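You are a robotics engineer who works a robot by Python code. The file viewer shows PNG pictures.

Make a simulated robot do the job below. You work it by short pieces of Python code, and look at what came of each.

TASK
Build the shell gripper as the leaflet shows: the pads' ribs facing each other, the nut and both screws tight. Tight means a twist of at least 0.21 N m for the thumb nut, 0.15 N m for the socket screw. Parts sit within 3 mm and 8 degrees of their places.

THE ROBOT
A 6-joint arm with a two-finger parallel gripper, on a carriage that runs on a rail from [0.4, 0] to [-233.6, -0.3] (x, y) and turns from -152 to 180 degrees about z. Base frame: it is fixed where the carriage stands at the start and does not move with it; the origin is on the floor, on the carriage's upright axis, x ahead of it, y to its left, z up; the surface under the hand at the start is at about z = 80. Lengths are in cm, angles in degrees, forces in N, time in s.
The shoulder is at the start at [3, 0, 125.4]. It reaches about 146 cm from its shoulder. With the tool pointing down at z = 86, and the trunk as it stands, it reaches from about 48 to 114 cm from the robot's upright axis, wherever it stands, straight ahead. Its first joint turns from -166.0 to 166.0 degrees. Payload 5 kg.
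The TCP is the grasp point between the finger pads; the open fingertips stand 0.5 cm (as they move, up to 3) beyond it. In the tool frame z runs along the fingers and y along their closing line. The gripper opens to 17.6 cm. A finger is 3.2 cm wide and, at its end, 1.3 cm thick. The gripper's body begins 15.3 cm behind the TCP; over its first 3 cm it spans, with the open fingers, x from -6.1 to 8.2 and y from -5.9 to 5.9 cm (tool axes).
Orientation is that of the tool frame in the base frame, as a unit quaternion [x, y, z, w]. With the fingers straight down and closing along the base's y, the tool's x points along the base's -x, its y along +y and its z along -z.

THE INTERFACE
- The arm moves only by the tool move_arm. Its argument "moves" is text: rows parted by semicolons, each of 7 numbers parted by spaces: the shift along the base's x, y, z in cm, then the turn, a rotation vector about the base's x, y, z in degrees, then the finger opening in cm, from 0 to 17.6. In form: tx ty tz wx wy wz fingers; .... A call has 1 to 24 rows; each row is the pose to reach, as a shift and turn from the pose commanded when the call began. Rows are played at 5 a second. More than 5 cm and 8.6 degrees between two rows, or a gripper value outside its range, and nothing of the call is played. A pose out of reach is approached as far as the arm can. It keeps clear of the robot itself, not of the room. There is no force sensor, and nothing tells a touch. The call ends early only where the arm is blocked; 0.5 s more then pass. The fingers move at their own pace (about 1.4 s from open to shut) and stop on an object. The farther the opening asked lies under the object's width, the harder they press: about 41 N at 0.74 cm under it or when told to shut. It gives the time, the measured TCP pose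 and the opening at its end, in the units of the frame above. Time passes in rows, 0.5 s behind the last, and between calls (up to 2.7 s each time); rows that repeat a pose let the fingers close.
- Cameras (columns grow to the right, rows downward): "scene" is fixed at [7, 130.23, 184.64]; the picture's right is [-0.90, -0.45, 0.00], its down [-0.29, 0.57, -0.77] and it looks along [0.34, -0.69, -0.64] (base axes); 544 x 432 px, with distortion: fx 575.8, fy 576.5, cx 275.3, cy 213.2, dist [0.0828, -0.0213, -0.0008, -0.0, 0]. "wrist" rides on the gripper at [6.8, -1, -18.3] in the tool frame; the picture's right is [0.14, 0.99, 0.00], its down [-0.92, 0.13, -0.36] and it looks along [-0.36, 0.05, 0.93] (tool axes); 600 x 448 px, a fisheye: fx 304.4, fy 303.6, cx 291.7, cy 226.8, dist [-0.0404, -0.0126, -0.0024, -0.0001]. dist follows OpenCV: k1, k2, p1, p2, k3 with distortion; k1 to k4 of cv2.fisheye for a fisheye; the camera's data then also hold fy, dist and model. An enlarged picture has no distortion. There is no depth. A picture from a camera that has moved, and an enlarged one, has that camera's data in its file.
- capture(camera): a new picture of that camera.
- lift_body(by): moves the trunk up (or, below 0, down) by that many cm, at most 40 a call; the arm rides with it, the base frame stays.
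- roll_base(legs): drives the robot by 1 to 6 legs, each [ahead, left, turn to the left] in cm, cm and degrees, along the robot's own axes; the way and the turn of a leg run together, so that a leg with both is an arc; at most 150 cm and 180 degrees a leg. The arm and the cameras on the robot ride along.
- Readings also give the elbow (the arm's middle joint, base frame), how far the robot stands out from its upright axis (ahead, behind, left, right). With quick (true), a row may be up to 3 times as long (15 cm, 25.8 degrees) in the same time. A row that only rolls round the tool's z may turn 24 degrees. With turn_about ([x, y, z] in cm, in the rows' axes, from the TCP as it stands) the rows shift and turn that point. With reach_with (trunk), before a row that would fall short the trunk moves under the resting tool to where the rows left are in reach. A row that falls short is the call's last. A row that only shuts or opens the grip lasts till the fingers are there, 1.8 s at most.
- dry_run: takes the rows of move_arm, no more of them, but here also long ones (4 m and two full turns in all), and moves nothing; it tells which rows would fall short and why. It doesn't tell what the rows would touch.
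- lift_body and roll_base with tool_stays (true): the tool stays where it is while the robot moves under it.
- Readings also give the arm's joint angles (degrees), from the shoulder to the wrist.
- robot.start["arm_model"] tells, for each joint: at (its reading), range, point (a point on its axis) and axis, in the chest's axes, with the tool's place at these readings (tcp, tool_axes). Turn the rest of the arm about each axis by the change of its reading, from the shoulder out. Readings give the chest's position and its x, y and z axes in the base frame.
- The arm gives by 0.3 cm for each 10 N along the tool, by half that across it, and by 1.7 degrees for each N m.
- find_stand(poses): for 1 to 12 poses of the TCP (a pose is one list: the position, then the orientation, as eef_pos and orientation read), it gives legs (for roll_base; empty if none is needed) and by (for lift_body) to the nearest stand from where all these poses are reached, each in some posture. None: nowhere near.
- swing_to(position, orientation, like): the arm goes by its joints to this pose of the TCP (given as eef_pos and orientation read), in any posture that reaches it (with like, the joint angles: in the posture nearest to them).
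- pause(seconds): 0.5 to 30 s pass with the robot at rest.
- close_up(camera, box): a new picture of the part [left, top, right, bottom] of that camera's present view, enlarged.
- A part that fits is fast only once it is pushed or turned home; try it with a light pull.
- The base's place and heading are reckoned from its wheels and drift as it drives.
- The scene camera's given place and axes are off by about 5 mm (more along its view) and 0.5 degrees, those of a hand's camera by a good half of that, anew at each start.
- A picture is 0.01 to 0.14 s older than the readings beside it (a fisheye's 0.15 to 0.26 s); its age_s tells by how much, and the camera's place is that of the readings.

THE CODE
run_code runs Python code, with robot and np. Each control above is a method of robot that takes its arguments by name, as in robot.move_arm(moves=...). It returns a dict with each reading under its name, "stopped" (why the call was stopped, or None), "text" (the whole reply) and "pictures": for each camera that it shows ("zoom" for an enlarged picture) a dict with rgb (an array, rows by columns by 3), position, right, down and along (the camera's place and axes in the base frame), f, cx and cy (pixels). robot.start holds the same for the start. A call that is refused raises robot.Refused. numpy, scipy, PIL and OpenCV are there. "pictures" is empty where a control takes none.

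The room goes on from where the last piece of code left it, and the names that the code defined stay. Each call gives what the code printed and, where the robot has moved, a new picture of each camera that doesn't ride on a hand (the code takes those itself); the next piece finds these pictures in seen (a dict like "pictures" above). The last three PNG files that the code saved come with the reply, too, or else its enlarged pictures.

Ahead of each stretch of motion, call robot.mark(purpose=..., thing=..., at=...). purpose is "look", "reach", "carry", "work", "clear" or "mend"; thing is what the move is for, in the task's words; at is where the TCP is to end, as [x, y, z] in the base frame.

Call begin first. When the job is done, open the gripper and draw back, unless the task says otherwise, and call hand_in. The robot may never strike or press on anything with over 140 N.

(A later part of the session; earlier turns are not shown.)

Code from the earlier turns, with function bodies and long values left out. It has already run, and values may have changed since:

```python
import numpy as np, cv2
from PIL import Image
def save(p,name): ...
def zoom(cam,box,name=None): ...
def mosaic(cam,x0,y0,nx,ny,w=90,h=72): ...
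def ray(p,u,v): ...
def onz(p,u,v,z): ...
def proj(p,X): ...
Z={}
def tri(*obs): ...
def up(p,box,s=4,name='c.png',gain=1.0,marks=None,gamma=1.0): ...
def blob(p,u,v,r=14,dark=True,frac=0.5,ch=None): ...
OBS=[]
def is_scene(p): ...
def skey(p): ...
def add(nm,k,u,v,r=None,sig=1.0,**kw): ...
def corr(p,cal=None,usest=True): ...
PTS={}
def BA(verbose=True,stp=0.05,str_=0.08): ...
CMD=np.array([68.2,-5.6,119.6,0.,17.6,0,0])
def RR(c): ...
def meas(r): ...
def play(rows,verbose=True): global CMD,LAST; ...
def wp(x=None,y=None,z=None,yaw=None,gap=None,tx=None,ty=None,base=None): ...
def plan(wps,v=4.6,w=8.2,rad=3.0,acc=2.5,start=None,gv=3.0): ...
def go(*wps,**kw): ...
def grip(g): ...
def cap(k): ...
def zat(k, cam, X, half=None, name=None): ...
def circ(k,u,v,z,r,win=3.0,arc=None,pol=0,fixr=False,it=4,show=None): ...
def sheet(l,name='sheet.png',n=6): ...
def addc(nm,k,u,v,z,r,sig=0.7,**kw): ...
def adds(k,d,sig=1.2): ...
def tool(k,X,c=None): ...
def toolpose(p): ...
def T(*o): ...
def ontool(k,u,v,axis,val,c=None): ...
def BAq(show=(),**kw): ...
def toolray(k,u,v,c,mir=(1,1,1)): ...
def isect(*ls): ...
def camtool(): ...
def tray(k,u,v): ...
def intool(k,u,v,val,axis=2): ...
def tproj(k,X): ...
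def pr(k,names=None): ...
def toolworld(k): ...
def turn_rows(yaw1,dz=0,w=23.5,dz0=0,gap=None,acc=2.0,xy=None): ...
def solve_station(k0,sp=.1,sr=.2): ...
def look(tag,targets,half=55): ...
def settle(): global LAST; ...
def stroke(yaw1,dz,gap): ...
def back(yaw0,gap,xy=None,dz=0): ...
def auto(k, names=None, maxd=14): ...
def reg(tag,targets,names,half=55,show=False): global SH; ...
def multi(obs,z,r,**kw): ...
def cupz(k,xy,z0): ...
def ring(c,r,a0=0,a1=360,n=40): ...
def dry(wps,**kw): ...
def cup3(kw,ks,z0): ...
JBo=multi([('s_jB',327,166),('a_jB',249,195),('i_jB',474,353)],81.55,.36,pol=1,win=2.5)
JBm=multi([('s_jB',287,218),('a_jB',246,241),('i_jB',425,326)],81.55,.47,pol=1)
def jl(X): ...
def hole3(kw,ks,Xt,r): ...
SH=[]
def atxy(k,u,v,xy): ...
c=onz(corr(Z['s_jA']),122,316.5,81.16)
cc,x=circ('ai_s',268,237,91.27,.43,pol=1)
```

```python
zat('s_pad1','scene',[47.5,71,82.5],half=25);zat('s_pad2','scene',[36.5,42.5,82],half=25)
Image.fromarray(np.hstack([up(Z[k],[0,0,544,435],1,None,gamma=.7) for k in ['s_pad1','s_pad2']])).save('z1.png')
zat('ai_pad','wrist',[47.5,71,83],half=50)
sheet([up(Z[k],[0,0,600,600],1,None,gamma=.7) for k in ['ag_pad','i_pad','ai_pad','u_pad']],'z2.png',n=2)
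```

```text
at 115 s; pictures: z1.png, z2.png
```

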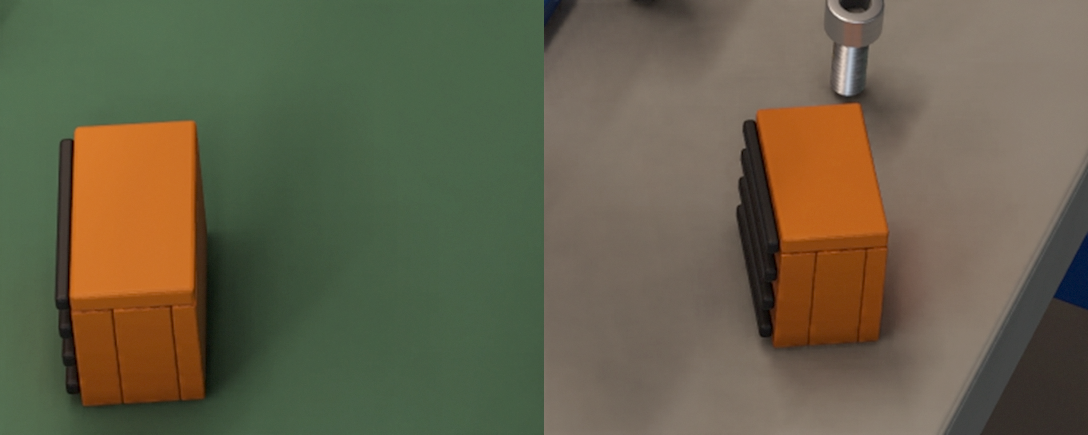

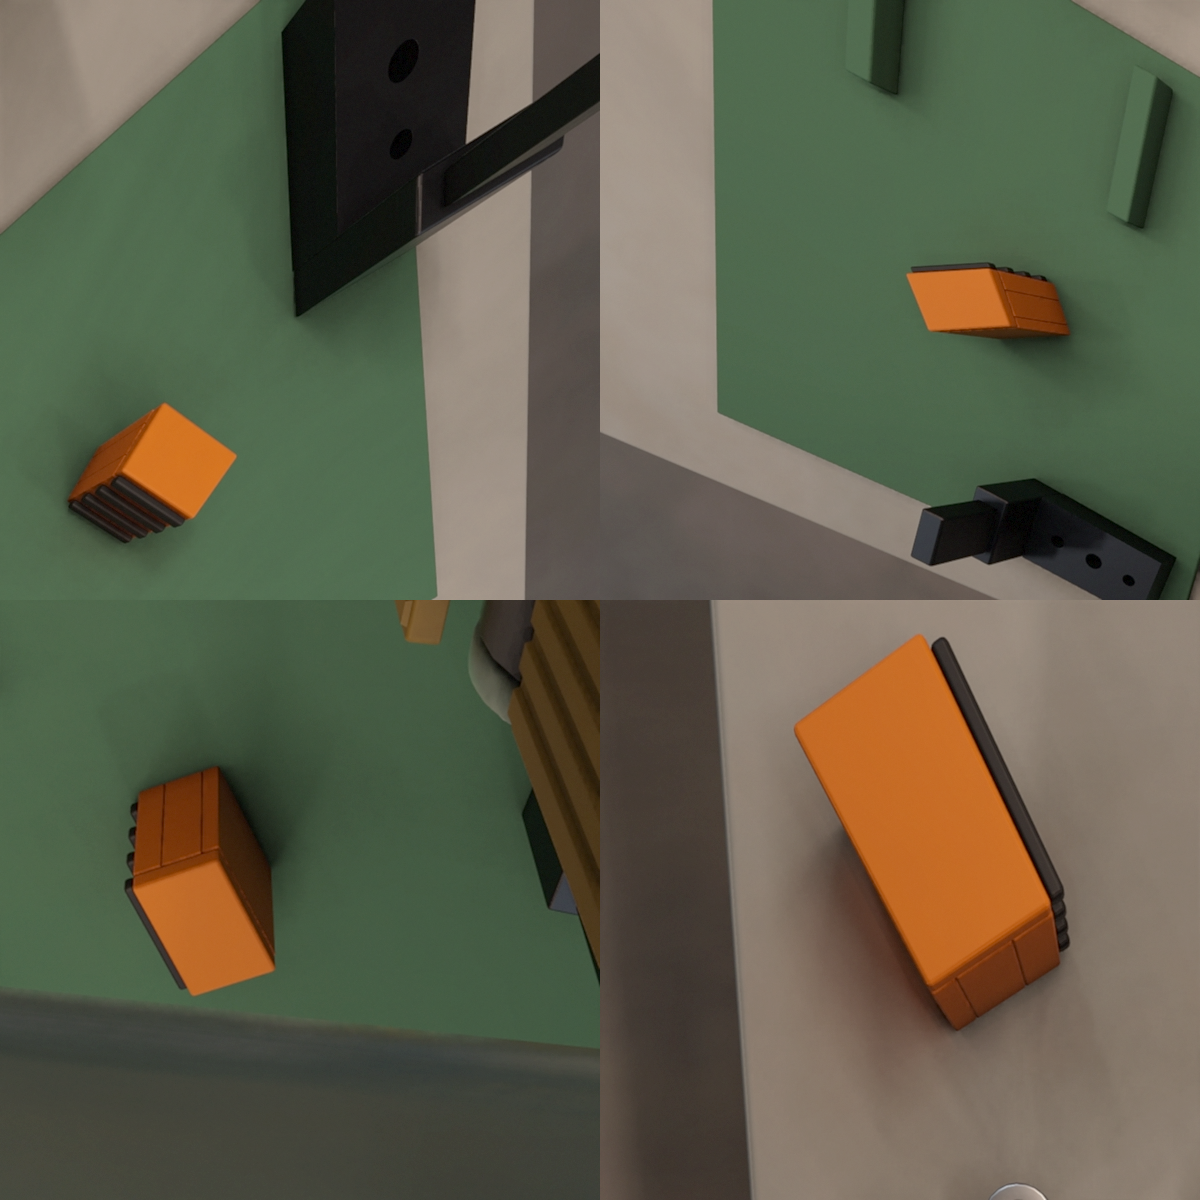

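```python
def padpose(ks,kw,A,B):
    P=[]
    for a,b in zip(A,B):
        X,e=T((ks,*a),(kw,*b));P.append(X);print(X,e)
    P=np.array(P);c=P.mean(0);n=(P[0]+P[3]-P[1]-P[2])/2;l=(P[2]+P[3]-P[0]-P[1])/2
    print('centre',c,'thick',np.linalg.norm(n),'long',np.linalg.norm(l),'rib dir',np.degrees(np.arctan2(n[1],n[0])),np.degrees(np.arctan2(l[1],l[0]))-90);return c
PAD1=padpose('s_pad1','ai_pad',[(76,127),(194,121),(194,291),(72,298)],[(134,282),(215,258),(275,369),(191,395)])
PAD2=padpose('s_pad2','u_pad',[(213,109),(316,103),(343,233),(236,238)],[(449,300),(331,387),(194,128),(320,34)])
c=onz(corr(Z['s_pad1']),194,291,PAD1[2]);print('pad bottom',atxy('s_pad1',204,398,c))
```

```text
[51.441 71.588 83.501] [0.06, 0.06]
[49.537 70.504 83.552] [0.012, 0.012]
[47.568 73.753 83.599] [0.018, 0.018]
[49.528 74.897 83.594] [0.002, 0.002]
centre [49.518 72.685 83.561] thick 2.2303490125050285 long 3.811708738382198 rib dir 29.96719291430902 30.623247784626145
[38.488 41.302 83.265] [0.022, 0.022]
[36.606 40.062 83.173] [0.046, 0.046]
[34.638 43.271 83.182] [0.021, 0.021]
[36.57  44.444 83.22 ] [0.02, 0.02]
centre [36.575 42.27  83.21 ] thick 2.257360689871561 long 3.722918700803249 rib dir 32.30704281510964 31.46886098554748
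pad bottom [47.615 73.747 80.124]
at 115 s; pictures: none, as the robot has not moved
```

```python
robot.mark(purpose='clear',thing='first jaw',at=[52.3,51.5,97])
grip(5.4)
ub=np.array([np.cos(np.radians(83.9)),np.sin(np.radians(83.9)),0]);G=JBm+ub*1.0
robot.mark(purpose='reach',thing='second jaw',at=[G[0],G[1],83.5])
go(wp(y=51.8,z=98),wp(G[0],G[1],93,83.9),wp(G[0],G[1],83.5,83.9),rad=[2.5,4]);settle()
save(cap('aj'),'z1.png')
zat('aj_j','wrist',JBm,half=60,name='z2.png');zat('aj_s','scene',[52.35,52,92],name='z3.png');zat('aj_pad','wrist',PAD1,half=50)
print(proj(corr(Z['aj_j']),[JBo,JBm]))
cc,x=circ('aj_s',268,237,91.27,.43,pol=1);print(atxy('aj_s',*cc,PTS['holeB']))
```

```text
t 115.3 cmd [52.265 51.425 92.9   90.     5.4  ] dpos [-0.035  0.025 -0.17 ] drot [-0.    -0.162  0.   ] gap 5.35 j7 -43.8 stop None
t 117.6 cmd [38.856 67.231 83.5   83.9    5.4  ] dpos [ 0.084 -0.031 -0.04 ] drot [-0.077  0.085 -0.224] gap 5.35 j7 -22.1 stop None
settled t 118.1 dpos [ 0.104 -0.071  0.01 ] drot [ 0.009  0.162 -0.224] gap 5.35 j [-61.9, 61.1, 0.0, 103.2, 0.3, 15.8, -22.2]
[[316.922 174.724]
 [297.264 310.417]]
[52.392 52.365 91.317]
at 118 s; pictures: scene, z1.png, z2.png, z3.png
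```

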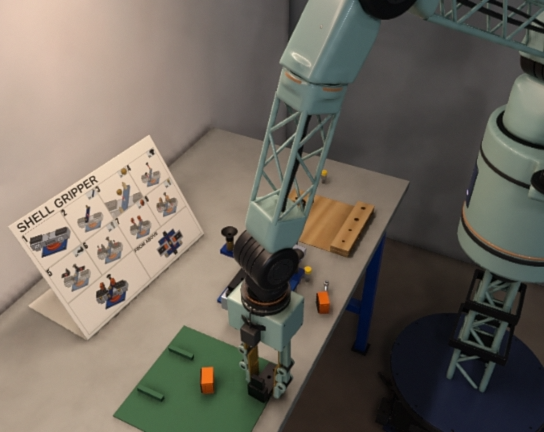

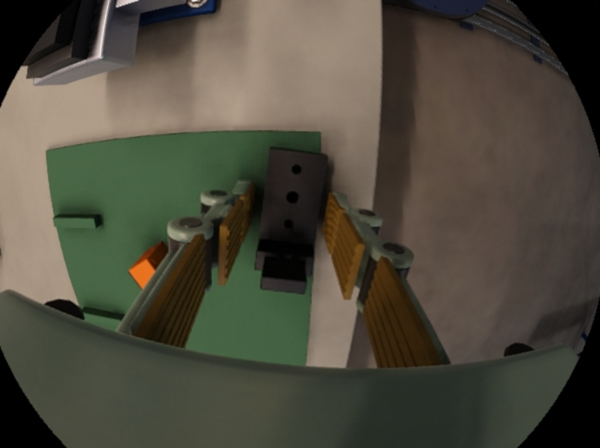

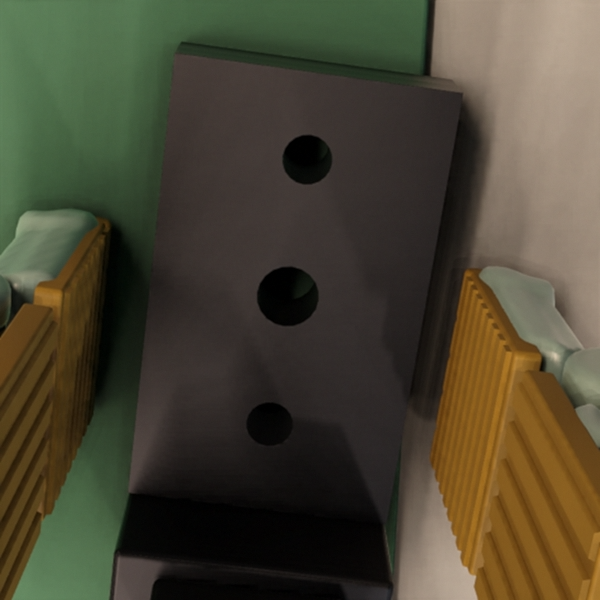

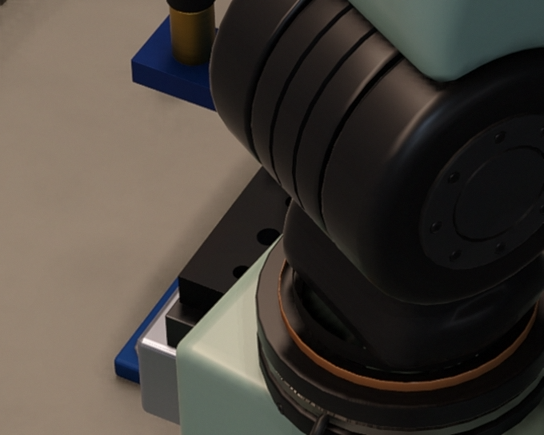

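```python
grip(3.1)
SH=[];cc,x=circ('aj_j',288,296,81.55,.43,pol=1);mt=intool('aj_j',*cc,1.93);print('mid hole in tool',mt)
robot.mark(purpose='carry',thing='second jaw onto its slide',at=[52.35,35.0,93.2])
ty=33.9+mt[0]-0.06
go(wp(z=101),wp(52.3,ty,101,90),wp(52.3,ty,94.6,90),rad=[6,2.5]);settle()
zat('ak_j','wrist',CMD[:3]+[0,-1,-2],half=60,name='z2.png');zat('ak_s','scene',[52.35,35,91],name='z3.png')
look('ak',[[47,34.6,87.8],[52,29,89],[58,18,81]]);
save(Z['ak'],'z1.png')
```

```text
t 118.9 cmd [38.856 67.231 83.5   83.9    3.1  ] dpos [ 0.114 -0.071  0.01 ] drot [ 0.009  0.162 -0.224] gap 4.0 j7 -22.4 stop None
mid hole in tool [1.057 0.059 1.93 ]
t 122.3 cmd [52.3   34.897 94.6   90.     3.1  ] dpos [ 0.04   0.043 -0.13 ] drot [-0.081 -0.081 -0.243] gap 4.0 j7 -53.1 stop None
settled t 122.8 dpos [ 0.04   0.043 -0.11 ] drot [-0.081 -0.081 -0.243] gap 4.0 j [-35.4, 47.2, 0.0, 126.4, -1.1, 6.3, -53.2]
ak_0 1516 {'portA': (286.1, 314.4), 'cA2': (156.5, 22.5), 'cA3': (75.4, 511.7), 'qA1': (395.7, 236.8), 'qA2': (355.4, 410.1)}
ak_1 1387 {'cA1': (132.4, 374.6), 'cA2': (397.5, 411.6), 'pAo': (247.5, 524.4), 'nut0': (468.9, 263.6)}
ak_2 981 {'boardc': (159.6, 409.4)}
at 123 s; pictures: scene, z3.png, look.png, z1.png
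```

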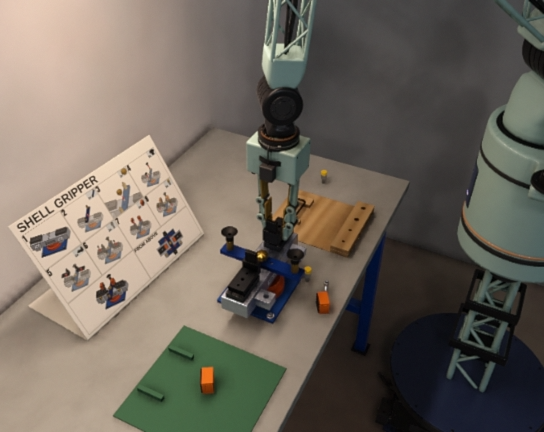

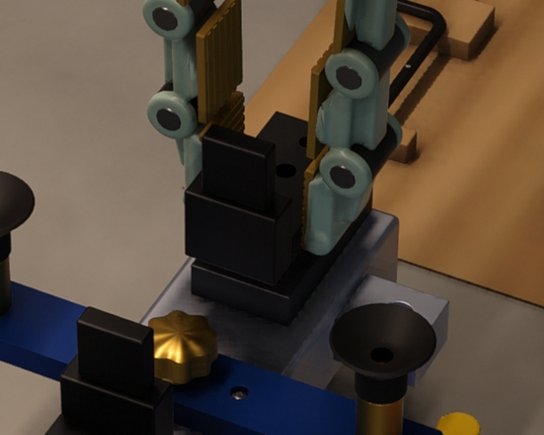

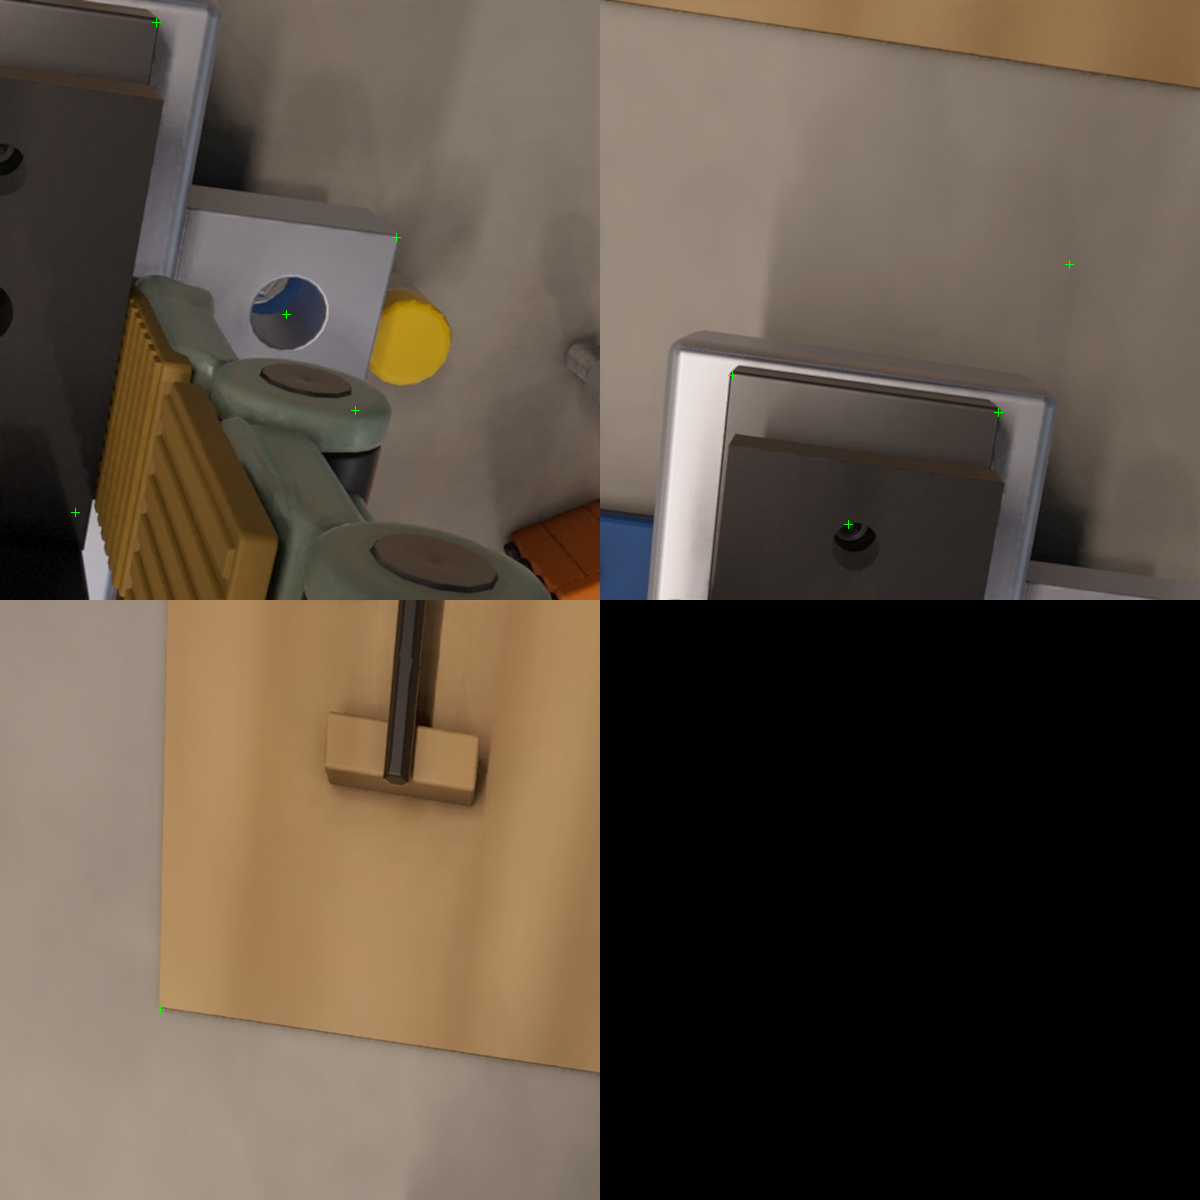

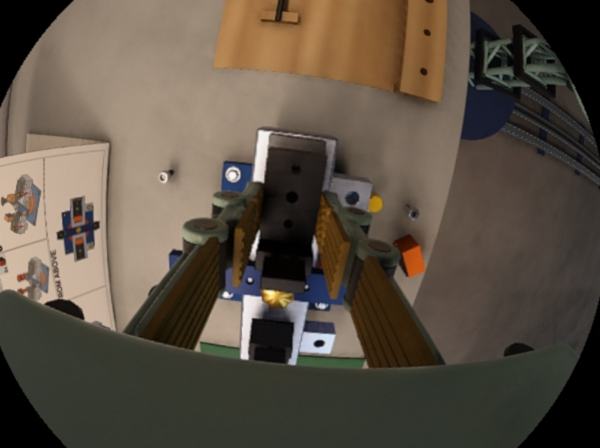

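```python
zat('ak_3','wrist',PTS['portB'],half=50);zat('ak_4','wrist',PTS['pinP'],half=50)
SH=[];auto('ak_0',['portA']);auto('ak_3',['portB']);auto('ak_4',['pinP'])
adds('ak_0',dict(qA1=(398,236)),1.5);adds('ak_1',dict(cA1=(131,373),cA2=(399,408)),1.5);adds('ak_2',dict(boardc=(160,408)),2.5)
o,Rw=solve_station('ak')
Hm=hole3('ak_j','ak_s',np.array([1.05,0,1.9]),.43);zt=o[2]-Hm[2]
Ho=hole3('ak_j',None,np.array([3.05,0,zt]),.33);Hi=hole3('ak_j',None,np.array([-.95,0,zt]),.33)
print('targets',PTS['pAo'],PTS['holeA'],PTS['pAi']);sheet(SH)
```

```text
station [-0.026  0.011 -0.025  0.053 -0.082 -0.016] {'portA': 0.4, 'portB': 0.1, 'pinP': 0.7, 'qA1': 1.0, 'cA1': 2.0, 'cA2': 1.8, 'boardc': 0.2}
tool [52.32  34.991 94.568] minus cmd [ 0.02   0.094 -0.032] [ 0.074 -0.089 -0.296]
[52.299 33.922 92.709] [0.004, 0.004] [np.float64(0.443), np.float64(0.42)]
[52.288 31.927  0.348]
[52.304 35.919  0.346]
targets [52.37  31.921 90.744] [52.367 33.909 89.861] [52.375 35.896 90.744]
at 123 s; pictures: sheet.png
```

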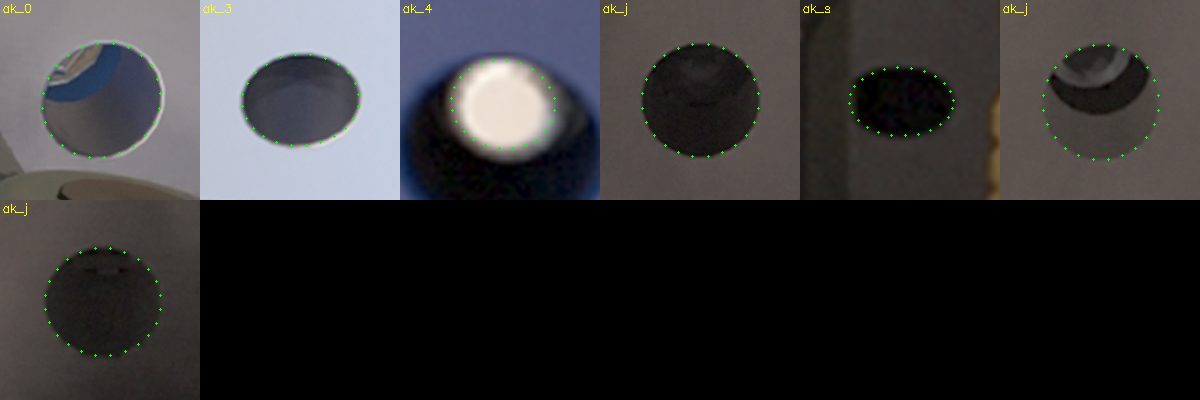

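```python
go(wp(52.37,34.885,94.25,90.2),wp(52.37,34.885,92.95,90.2),v=0.5,rad=.2);settle()
zat('al_j','wrist',CMD[:3]+[0,-1,-2],half=60,name='z2.png');zat('al_s','scene',[52.35,35,91],name='z3.png')
SH=[];Hm=hole3('al_j','al_s',np.array([1.05,0,1.87]),.43)
zat('al_sc1','wrist',[66.3,36.1,82],half=50);zat('s_sc1','scene',[66.3,36.1,81.5],half=15);zat('s_sc2','scene',[38.04,36.6,81.5],half=15)
Image.fromarray(np.hstack([up(Z[k],[0,0,544,435],1,None,gamma=.7) for k in ['s_sc1','s_sc2']])).save('z1.png')
```

```text
t 124.2 cmd [52.37  34.885 92.95  90.2    3.1  ] dpos [-0.05   0.015  0.23 ] drot [-0.081  0.081  0.043] gap 4.0 j7 -54.3 stop None
settled t 124.7 dpos [-0.05   0.015  0.23 ] drot [-0.081  0.081  0.043] gap 4.0 j [-35.3, 48.6, 0.0, 126.1, -0.6, 5.3, -54.3]
[52.389 33.745 91.203] [0.025, 0.025] [np.float64(0.442), np.float64(0.415)]
at 125 s; pictures: scene, z2.png, z3.png, z1.png
```

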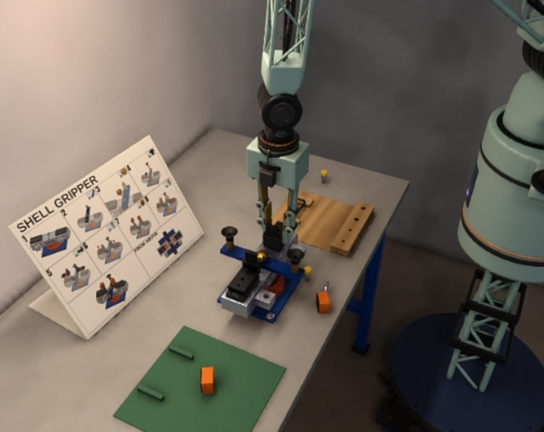

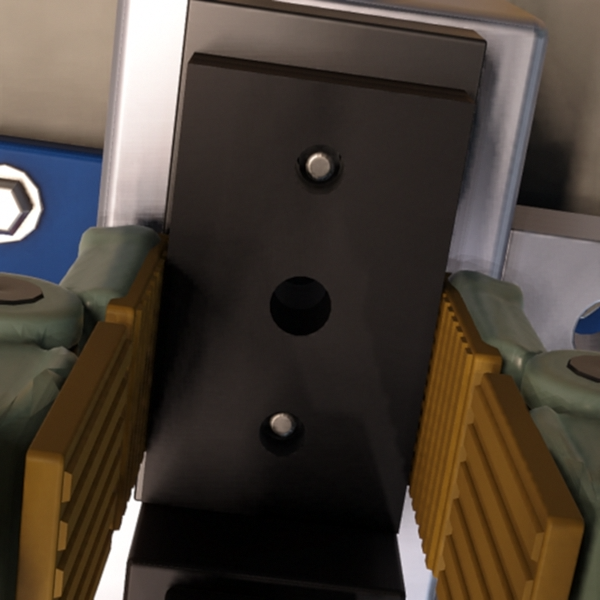

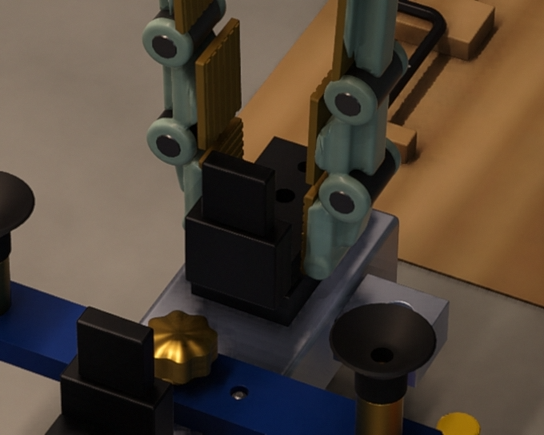

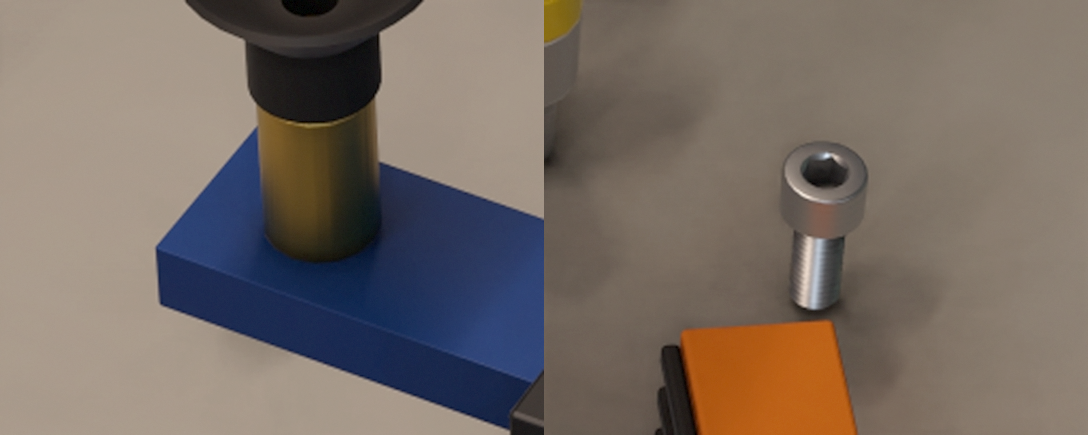

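```python
solve_station('ag') if False else None
SH=[]
def guess(k,X): return (k,*proj(corr(Z[k]),X)[0])
S1=multi([guess(k,[66.31,36.12,82.55]) for k in ['ae_cup','i_sc1','v_2']],82.55,.63,win=6)
S2=multi([guess(k,[38.04,36.63,82.55]) for k in ['u_sc2','s_sc2','g_sc2']],82.55,.63,win=6)
sheet(SH)
# tab in the jaw's frame, from the close wrist view at the first grasp
m=intool('ag_j',299.5,293.5,1.93)
up(Z['ag_j2'],[0,0,600,600],2,'z1.png',gamma=.5)
up(Z['i_s'],[190,150,340,290],6,'z2.png',gamma=.7);print(m)
```

```text
[66.272 36.159 82.597] [0.003, 0.007, 0.004] [np.float64(0.606), np.float64(0.608), np.float64(0.642)]
[38.039 36.709 82.529] [0.023, 0.041, 0.019] [np.float64(0.615), np.float64(0.637), np.float64(0.606)]
[-0.818  0.112  1.93 ]
at 125 s; pictures: sheet.png, z1.png, z2.png
```

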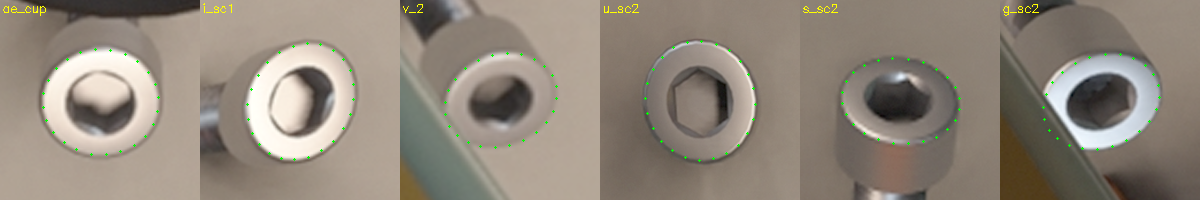

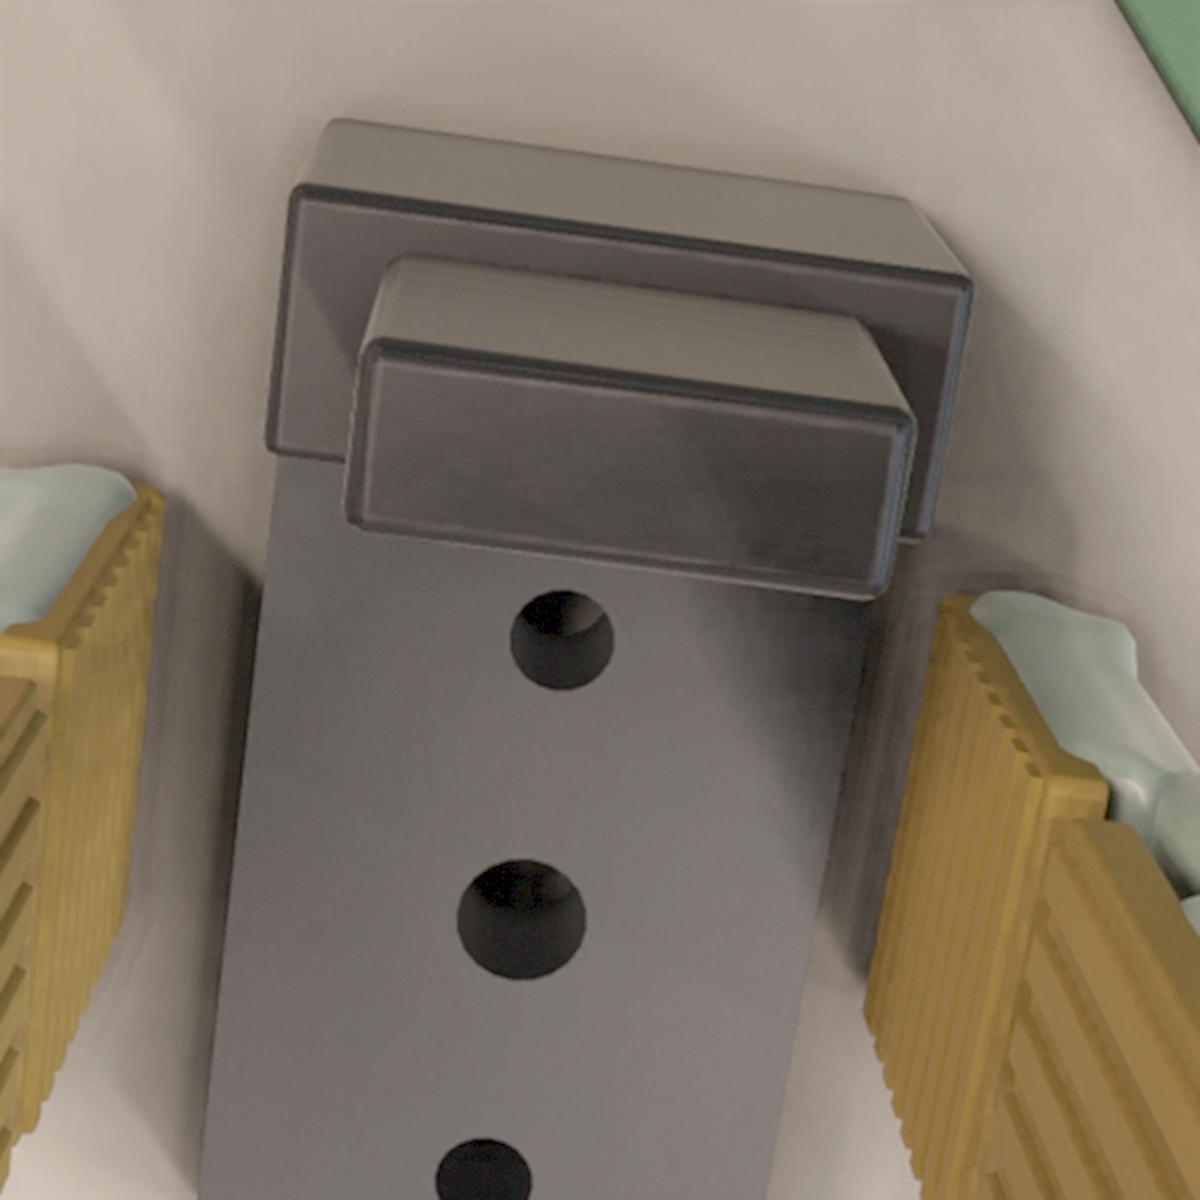

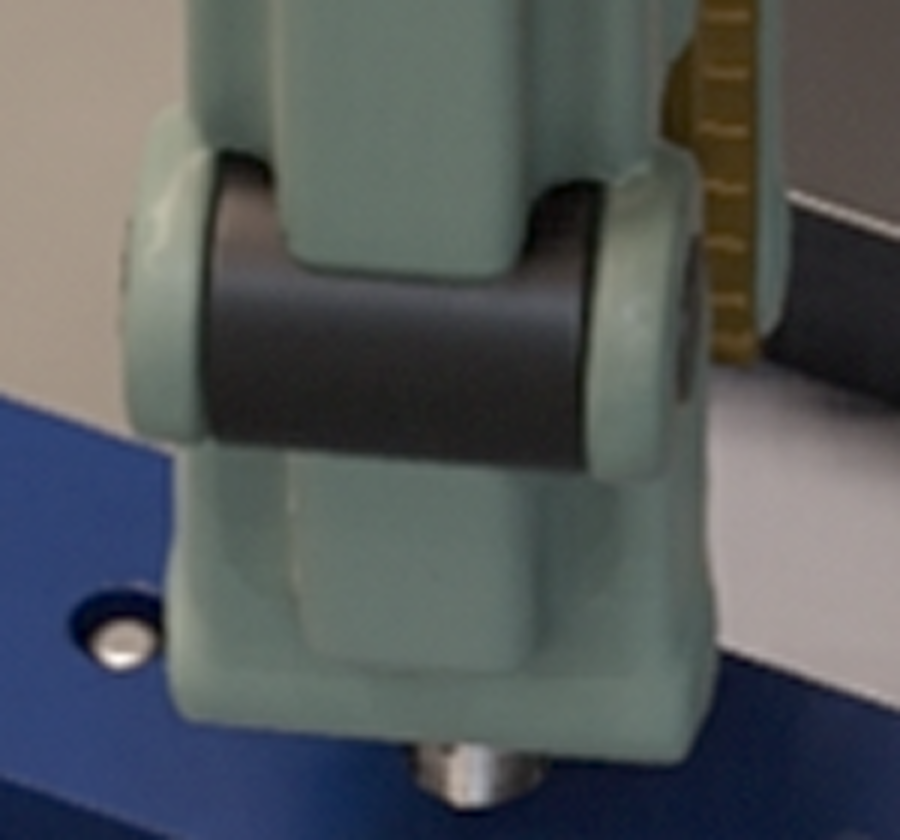

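```python
for uv in [(345,525),(880,600),(366,340),(915,412)]: print('tab',intool('ag_j2',uv[0]/2-.25,uv[1]/2-.25,1.93-4.72)-m)
for uv in [(268,450),(928,543),(293,185),(972,278)]: print('block',intool('ag_j2',uv[0]/2-.25,uv[1]/2-.25,1.93-1.88)-m)
# knuckle outline in the wrist view at the nut (gap 2.65, pads give a little)
zat('kn','wrist',CMD[:3]+RR(CMD).apply([1.7,3.8,-1.5]),half=50);up(Z['kn'],[0,0,600,600],1,'z1.png',gamma=.6,marks=tproj('kn',[[1.76,2.0+1.675+r*np.cos(t),-1.48+r*np.sin(t)] for r in (0,.7) for t in np.linspace(0,6.28,13)]+[[1.45,2.0+1.675+1.08*np.cos(t),-1.48+1.08*np.sin(t)] for t in np.linspace(0,6.28,25)]))
```

```text
tab [ 3.714 -1.375 -4.72 ]
tab [ 3.698  1.365 -4.72 ]
tab [ 4.652 -1.378 -4.72 ]
tab [ 4.669  1.37  -4.72 ]
block [ 3.412 -1.962 -1.88 ]
block [ 3.391  1.998 -1.88 ]
block [ 4.955 -1.981 -1.88 ]
block [ 4.966  1.969 -1.88 ]
at 125 s; pictures: z1.png
```

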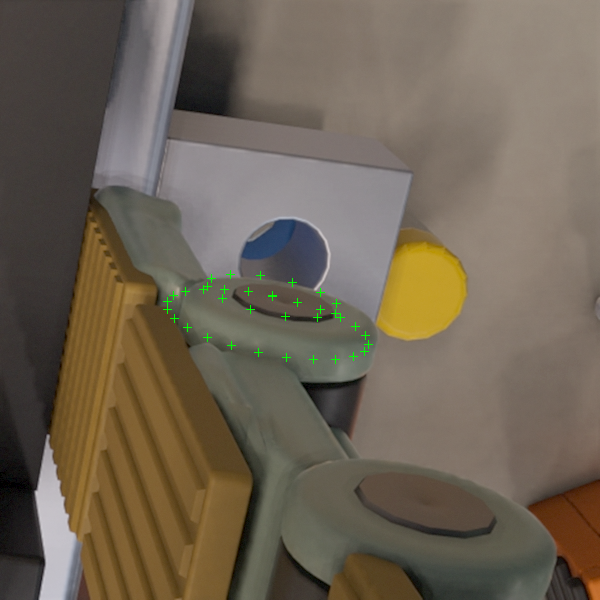

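```python
robot.mark(purpose='clear',thing='second jaw',at=[52.3,34.2,97])
grip(5.4)
robot.mark(purpose='reach',thing='first socket screw',at=[38.04,36.7,85.0])
go(wp(y=34.2,z=97.5),wp(42,35.5,96,100,3.5),wp(38.0,36.66,91,108,2.6),wp(38.0,36.66,85.0,108,2.6),rad=[2,3,2]);settle()
save(cap('am'),'z1.png')
zat('am_sc','wrist',S2,half=50,name='z2.png');zat('am_s','scene',S2+[0,0,.5],half=22,name='z3.png')
SH=[];cc,x=circ('am_sc',*proj(corr(Z['am_sc']),S2)[0],S2[2],.62,win=10,fixr=True,it=2);cc,x=circ('am_sc',*cc,S2[2],.62);print(cc,x,'in tool',intool('am_sc',*cc,2.45))
```

```text
t 125.4 cmd [52.37  34.885 92.95  90.2    5.4  ] dpos [-0.09   0.075 -0.05 ] drot [-0.081  0.081  0.043] gap 5.38 j7 -54.3 stop None
t 127.7 cmd [ 38.    36.66  85.   108.     2.6 ] dpos [0.   0.12 0.16] drot [-0.345  0.109 -0.021] gap 2.58 j7 -62.1 stop None
settled t 128.2 dpos [0.   0.12 0.15] drot [-0.345  0.109 -0.021] gap 2.58 j [-46.5, 56.7, 0.0, 135.9, 0.7, -12.3, -62.2]
[296.136 305.916] [38.09  36.738  0.632] in tool [0.092 0.019 2.45 ]
at 128 s; pictures: scene, z1.png, z2.png, z3.png
```

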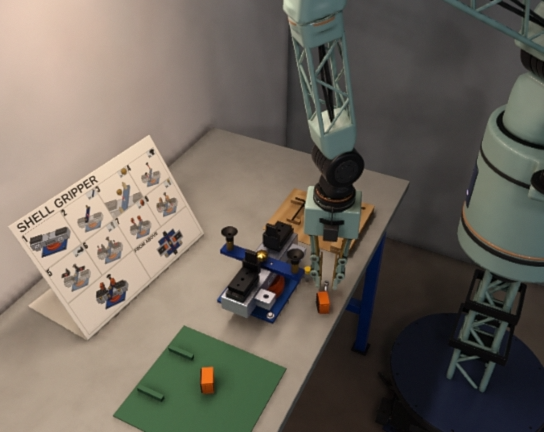

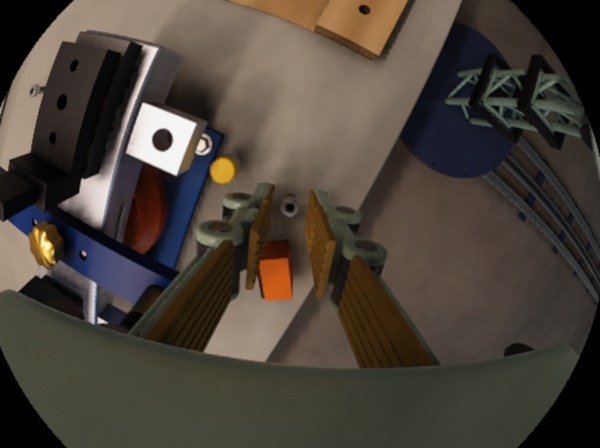

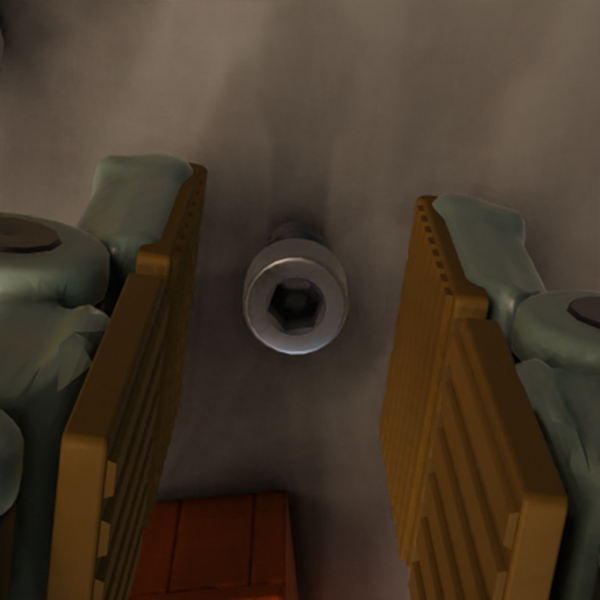

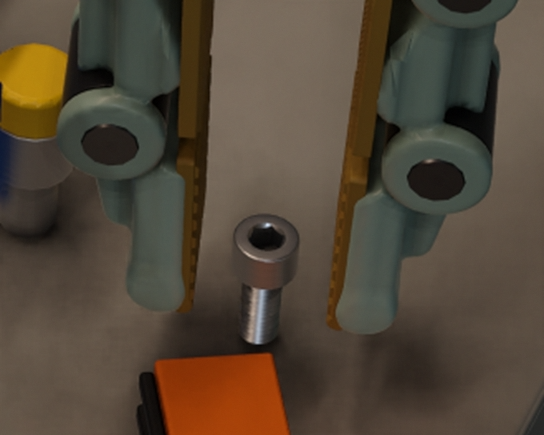

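```python
zat('am_0','wrist',PTS['portA'],half=50);zat('am_1','wrist',PTS['h4'],half=50);zat('am_2','wrist',PTS['pinM'],half=50);zat('am_pad','wrist',PAD2,half=50)
SH=[];auto('am_0',['portA'])
PTS['sc2']=S2;OBS.append(('sc2','am_sc',296.1,305.9,1.0))
print(pr('am_0'),pr('am_1'),pr('am_2'))
o,Rw=solve_station('am')
def onplane(k,u,v,o,Rw,axis,val):
    p=corr(Z[k]);a=Rw.T@(p['position']-o);d=Rw.T@ray(p,u,v);return a+d*(val-a[axis])/d[axis]
for uv in [(186,311.5),(334,329.5)]: print('tip',onplane('am_s',*uv,o,Rw,0,-1.55))
for uv in [(110,145),(437,180)]: print('knuckle',onplane('am_s',*uv,o,Rw,0,-1.75))
for uv in [(57,133),(492,173)]: print('knuckle edge',onplane('am_s',*uv,o,Rw,0,-1.45))
print('head in tool',Rw.T@(S2-o))
up(Z['am_s'],[100,200,420,360],4,'z1.png',gamma=.7,marks=[(186,311.5),(334,329.5)]);
```

```text
am_0 1228 {'portA': (347.7, 344.7), 'qA1': (511.8, 280.3), 'qA2': (432.3, 515.0)}
am_1 957 {'h4': (283.3, 135.3)}
am_2 875 {'bar0': (32.8, 331.4), 'bar1': (36.3, 256.7), 'bar2': (29.1, 402.0), 'portB': (487.3, 589.9), 'cA3': (368.3, 14.6), 'cB1': (34.3, 422.2), 'cB2': (277.6, 502.2), 'pBi': (101.8, 570.7), 'pinM': (369.4, 278.2), 'pinP': (57.4, 161.3), 'qB1': (570.8, 565.4), 'stud': (129.0, 258.1)}
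{'portA': (347.7, 344.7), 'qA1': (511.8, 280.3), 'qA2': (432.3, 515.0)} {'h4': (283.3, 135.3)} {'bar0': (32.8, 331.4), 'bar1': (36.3, 256.7), 'bar2': (29.1, 402.0), 'portB': (487.3, 589.9), 'cA3': (368.3, 14.6), 'cB1': (34.3, 422.2), 'cB2': (277.6, 502.2), 'pBi': (101.8, 570.7), 'pinM': (369.4, 278.2), 'pinP': (57.4, 161.3), 'qB1': (570.8, 565.4), 'stud': (129.0, 258.1)}
station [-0.037 -0.037 -0.019  0.012  0.073 -0.096] {'portA': 0.1, 'sc2': 0.2}
tool [38.046 36.802 85.007] minus cmd [0.046 0.142 0.007] [-0.165  0.153 -0.1  ]
tip [-1.55  -1.357  3.073]
tip [-1.55   1.533  3.115]
knuckle [-1.75  -3.041 -1.48 ]
knuckle [-1.75   3.196 -1.499]
knuckle edge [-1.45  -4.083 -1.344]
knuckle edge [-1.45   4.219 -1.543]
head in tool [0.082 0.027 2.478]
at 128 s; pictures: z1.png
```

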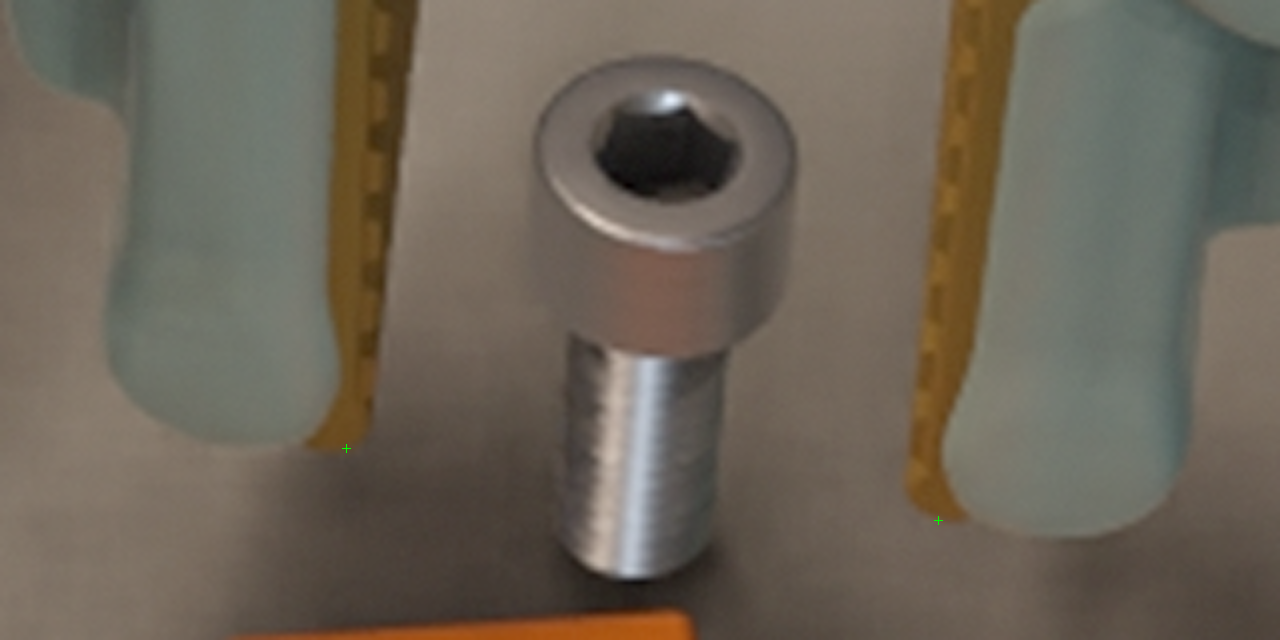

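```python
grip(0.5);settle()
zat('an_sc','wrist',S2,half=50);zat('an_s','scene',S2+[0,0,.5],half=22,name='z1.png')
robot.mark(purpose='carry',thing='first socket screw into the jaw',at=[52.28,52.3,95.2])
go(wp(z=102.5,yaw=125),wp(52.26,52.27,102,180),wp(52.26,52.27,97.1,180),rad=[4,3]);settle()
zat('ao_sc','wrist',CMD[:3]+[0,0,-3.5],half=50,name='z2.png');zat('ao_s','scene',[52.36,52.35,93.5],half=36)
look('ao',[[47,51.6,87.8],[52.35,43,89.3]]);
Image.fromarray(np.hstack([Z['an_s']['rgb'],Z['ao_s']['rgb']])).save('z1.png')
```

```text
t 129.1 cmd [ 38.    36.66  85.   108.     0.5 ] dpos [0.   0.13 0.15] drot [-0.345  0.109 -0.021] gap 1.25 j7 -62.2 stop None
settled t 129.6 dpos [0.   0.12 0.15] drot [-0.345  0.109 -0.021] gap 1.25 j [-46.5, 56.7, 0.0, 135.9, 0.7, -12.3, -62.2]
t 132.8 cmd [ 52.26  52.27  97.1  180.     0.5 ] dpos [ 0.06  0.11 -0.08] drot [-0.    -0.115  0.   ] gap 1.15 j7 -132.7 stop None
settled t 133.3 dpos [ 0.04  0.08 -0.04] drot [-0.115 -0.115  0.   ] gap 1.15 j [-46.8, 48.5, 0.0, 111.7, -0.6, 19.8, -132.6]
ao_0 1606 {'holeB': (298.9, 46.8), 'portB': (296.8, 303.7), 'cB2': (512.1, 200.2), 'pBi': (421.9, 77.7), 'pBo': (172.5, 44.8), 'qB1': (366.6, 388.0), 'qB2': (204.7, 368.9)}
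ao_1 1399 {'portA': (552.5, 572.3), 'cA3': (501.0, 455.7), 'cA4': (572.9, 245.8), 'cB1': (26.5, 171.2), 'pinM': (232.1, 430.1), 'pinP': (298.5, 177.5), 'stud': (290.2, 332.5)}
at 133 s; pictures: scene, z2.png, look.png, z1.png
```

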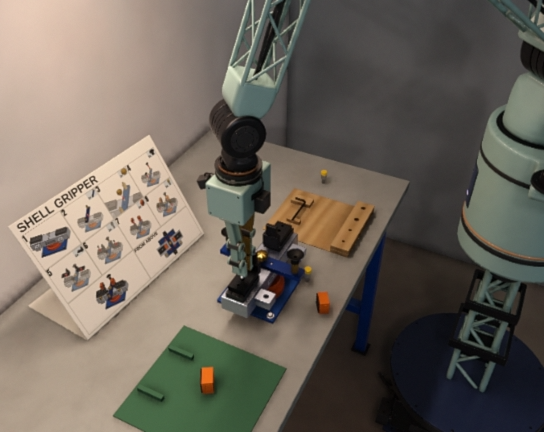

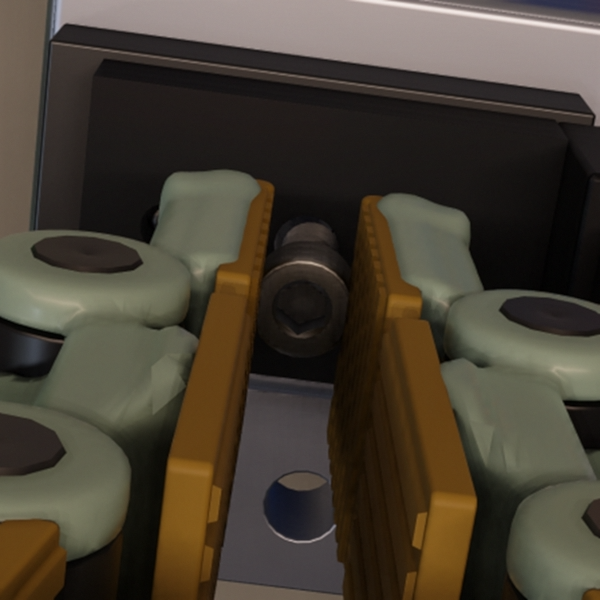

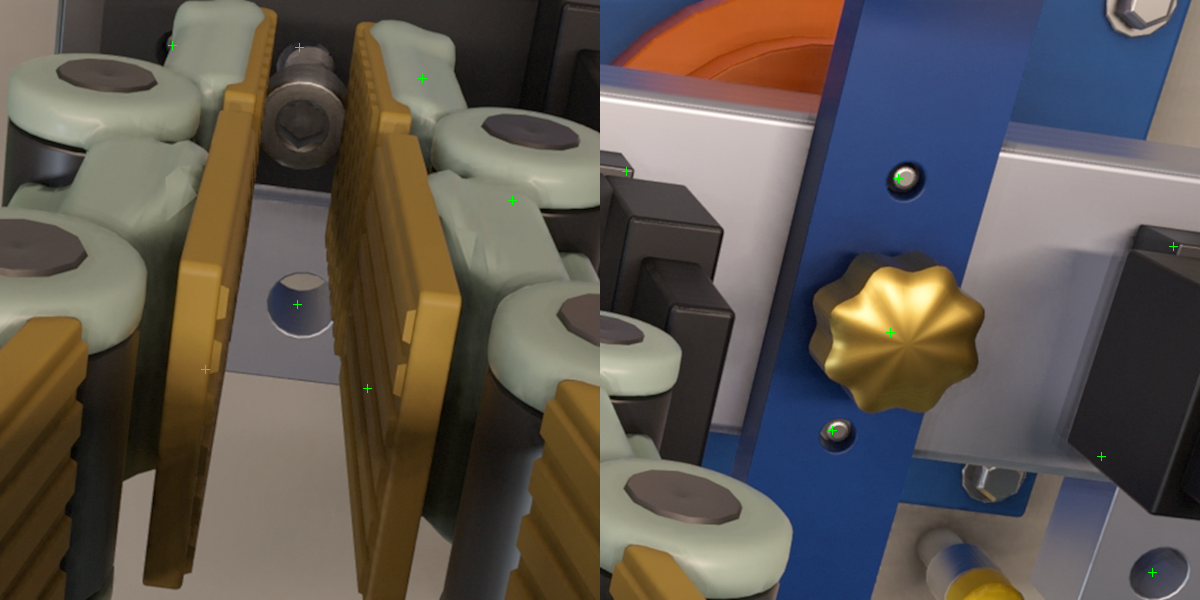

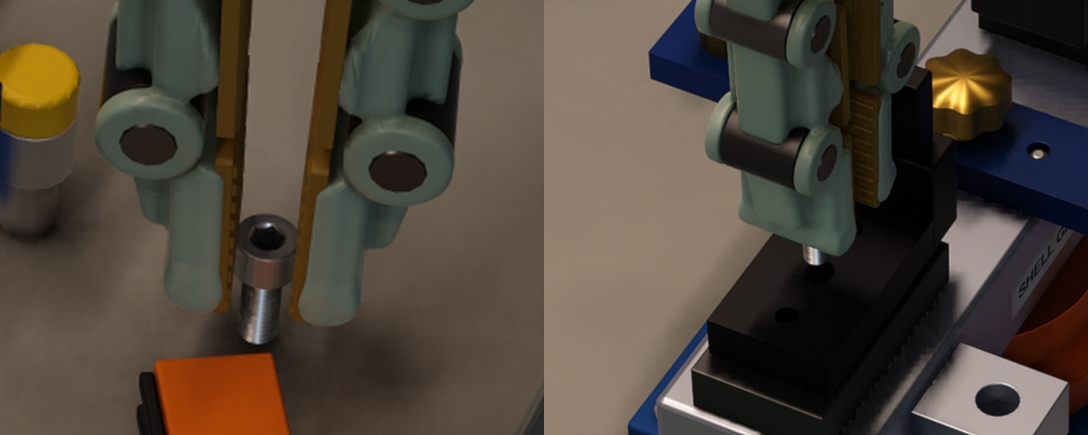

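```python
SH=[];auto('ao_0',['portB']);auto('ao_1',['pinP','pinM','portA'])
o,Rw=solve_station('ao')
zat('ao_s2','scene',[52.36,52.35,92],half=15)
hd=tproj('ao_sc',[[.085,0,2.48]])[0]
cc,x=circ('ao_sc',*hd,o[2]-2.48,.62,win=5,show=SH);print('head',cc,x,intool('ao_sc',*cc,2.48))
Jz=91.3
m1=np.vstack([tproj('ao_sc',ring([.085,0,2.48],.63,n=17)),tproj('ao_sc',ring([.085,0,3.28],.65,-90,90,9)),tproj('ao_sc',ring([.085,0,5.22],.39,-90,90,9))])
m2=np.vstack([tproj('an_sc',ring([.085,0,2.48],.63,n=17)),tproj('an_sc',ring([.085,0,3.28],.65,-90,90,9)),tproj('an_sc',ring([.085,0,5.22],.39,-90,90,9))])
Image.fromarray(np.hstack([up(Z['an_sc'],[220,170,380,380],4,None,gamma=.5,marks=m2),up(Z['ao_sc'],[220,170,380,380],4,None,gamma=.5,marks=m1)])).save('z1.png')
tipw=o+Rw@[.085,0,5.24];print('tip if straight',tipw)
up(Z['ao_s2'],[170,120,370,320],4,'z2.png',gamma=.45,marks=proj(corr(Z['ao_s2']),np.vstack([ring(tipw,.39,30,210,9),ring([52.36,52.35,Jz],.43,n=13)])));
```

```text
skip pinM ao_1 [49.749 43.015  0.212] [5.199 1.017]
station [-0.021  0.036 -0.041  0.067 -0.009 -0.088] {'portB': 0.1, 'pinP': 0.3}
tool [52.364 52.396 97.044] minus cmd [ 0.104  0.126 -0.056] [-0.008 -0.087 -0.087]
head [301.45  309.245] [52.485 52.381  0.629] [0.116 0.007 2.48 ]
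tip if straight [52.456 52.396 91.804]
at 133 s; pictures: z1.png, z2.png
```

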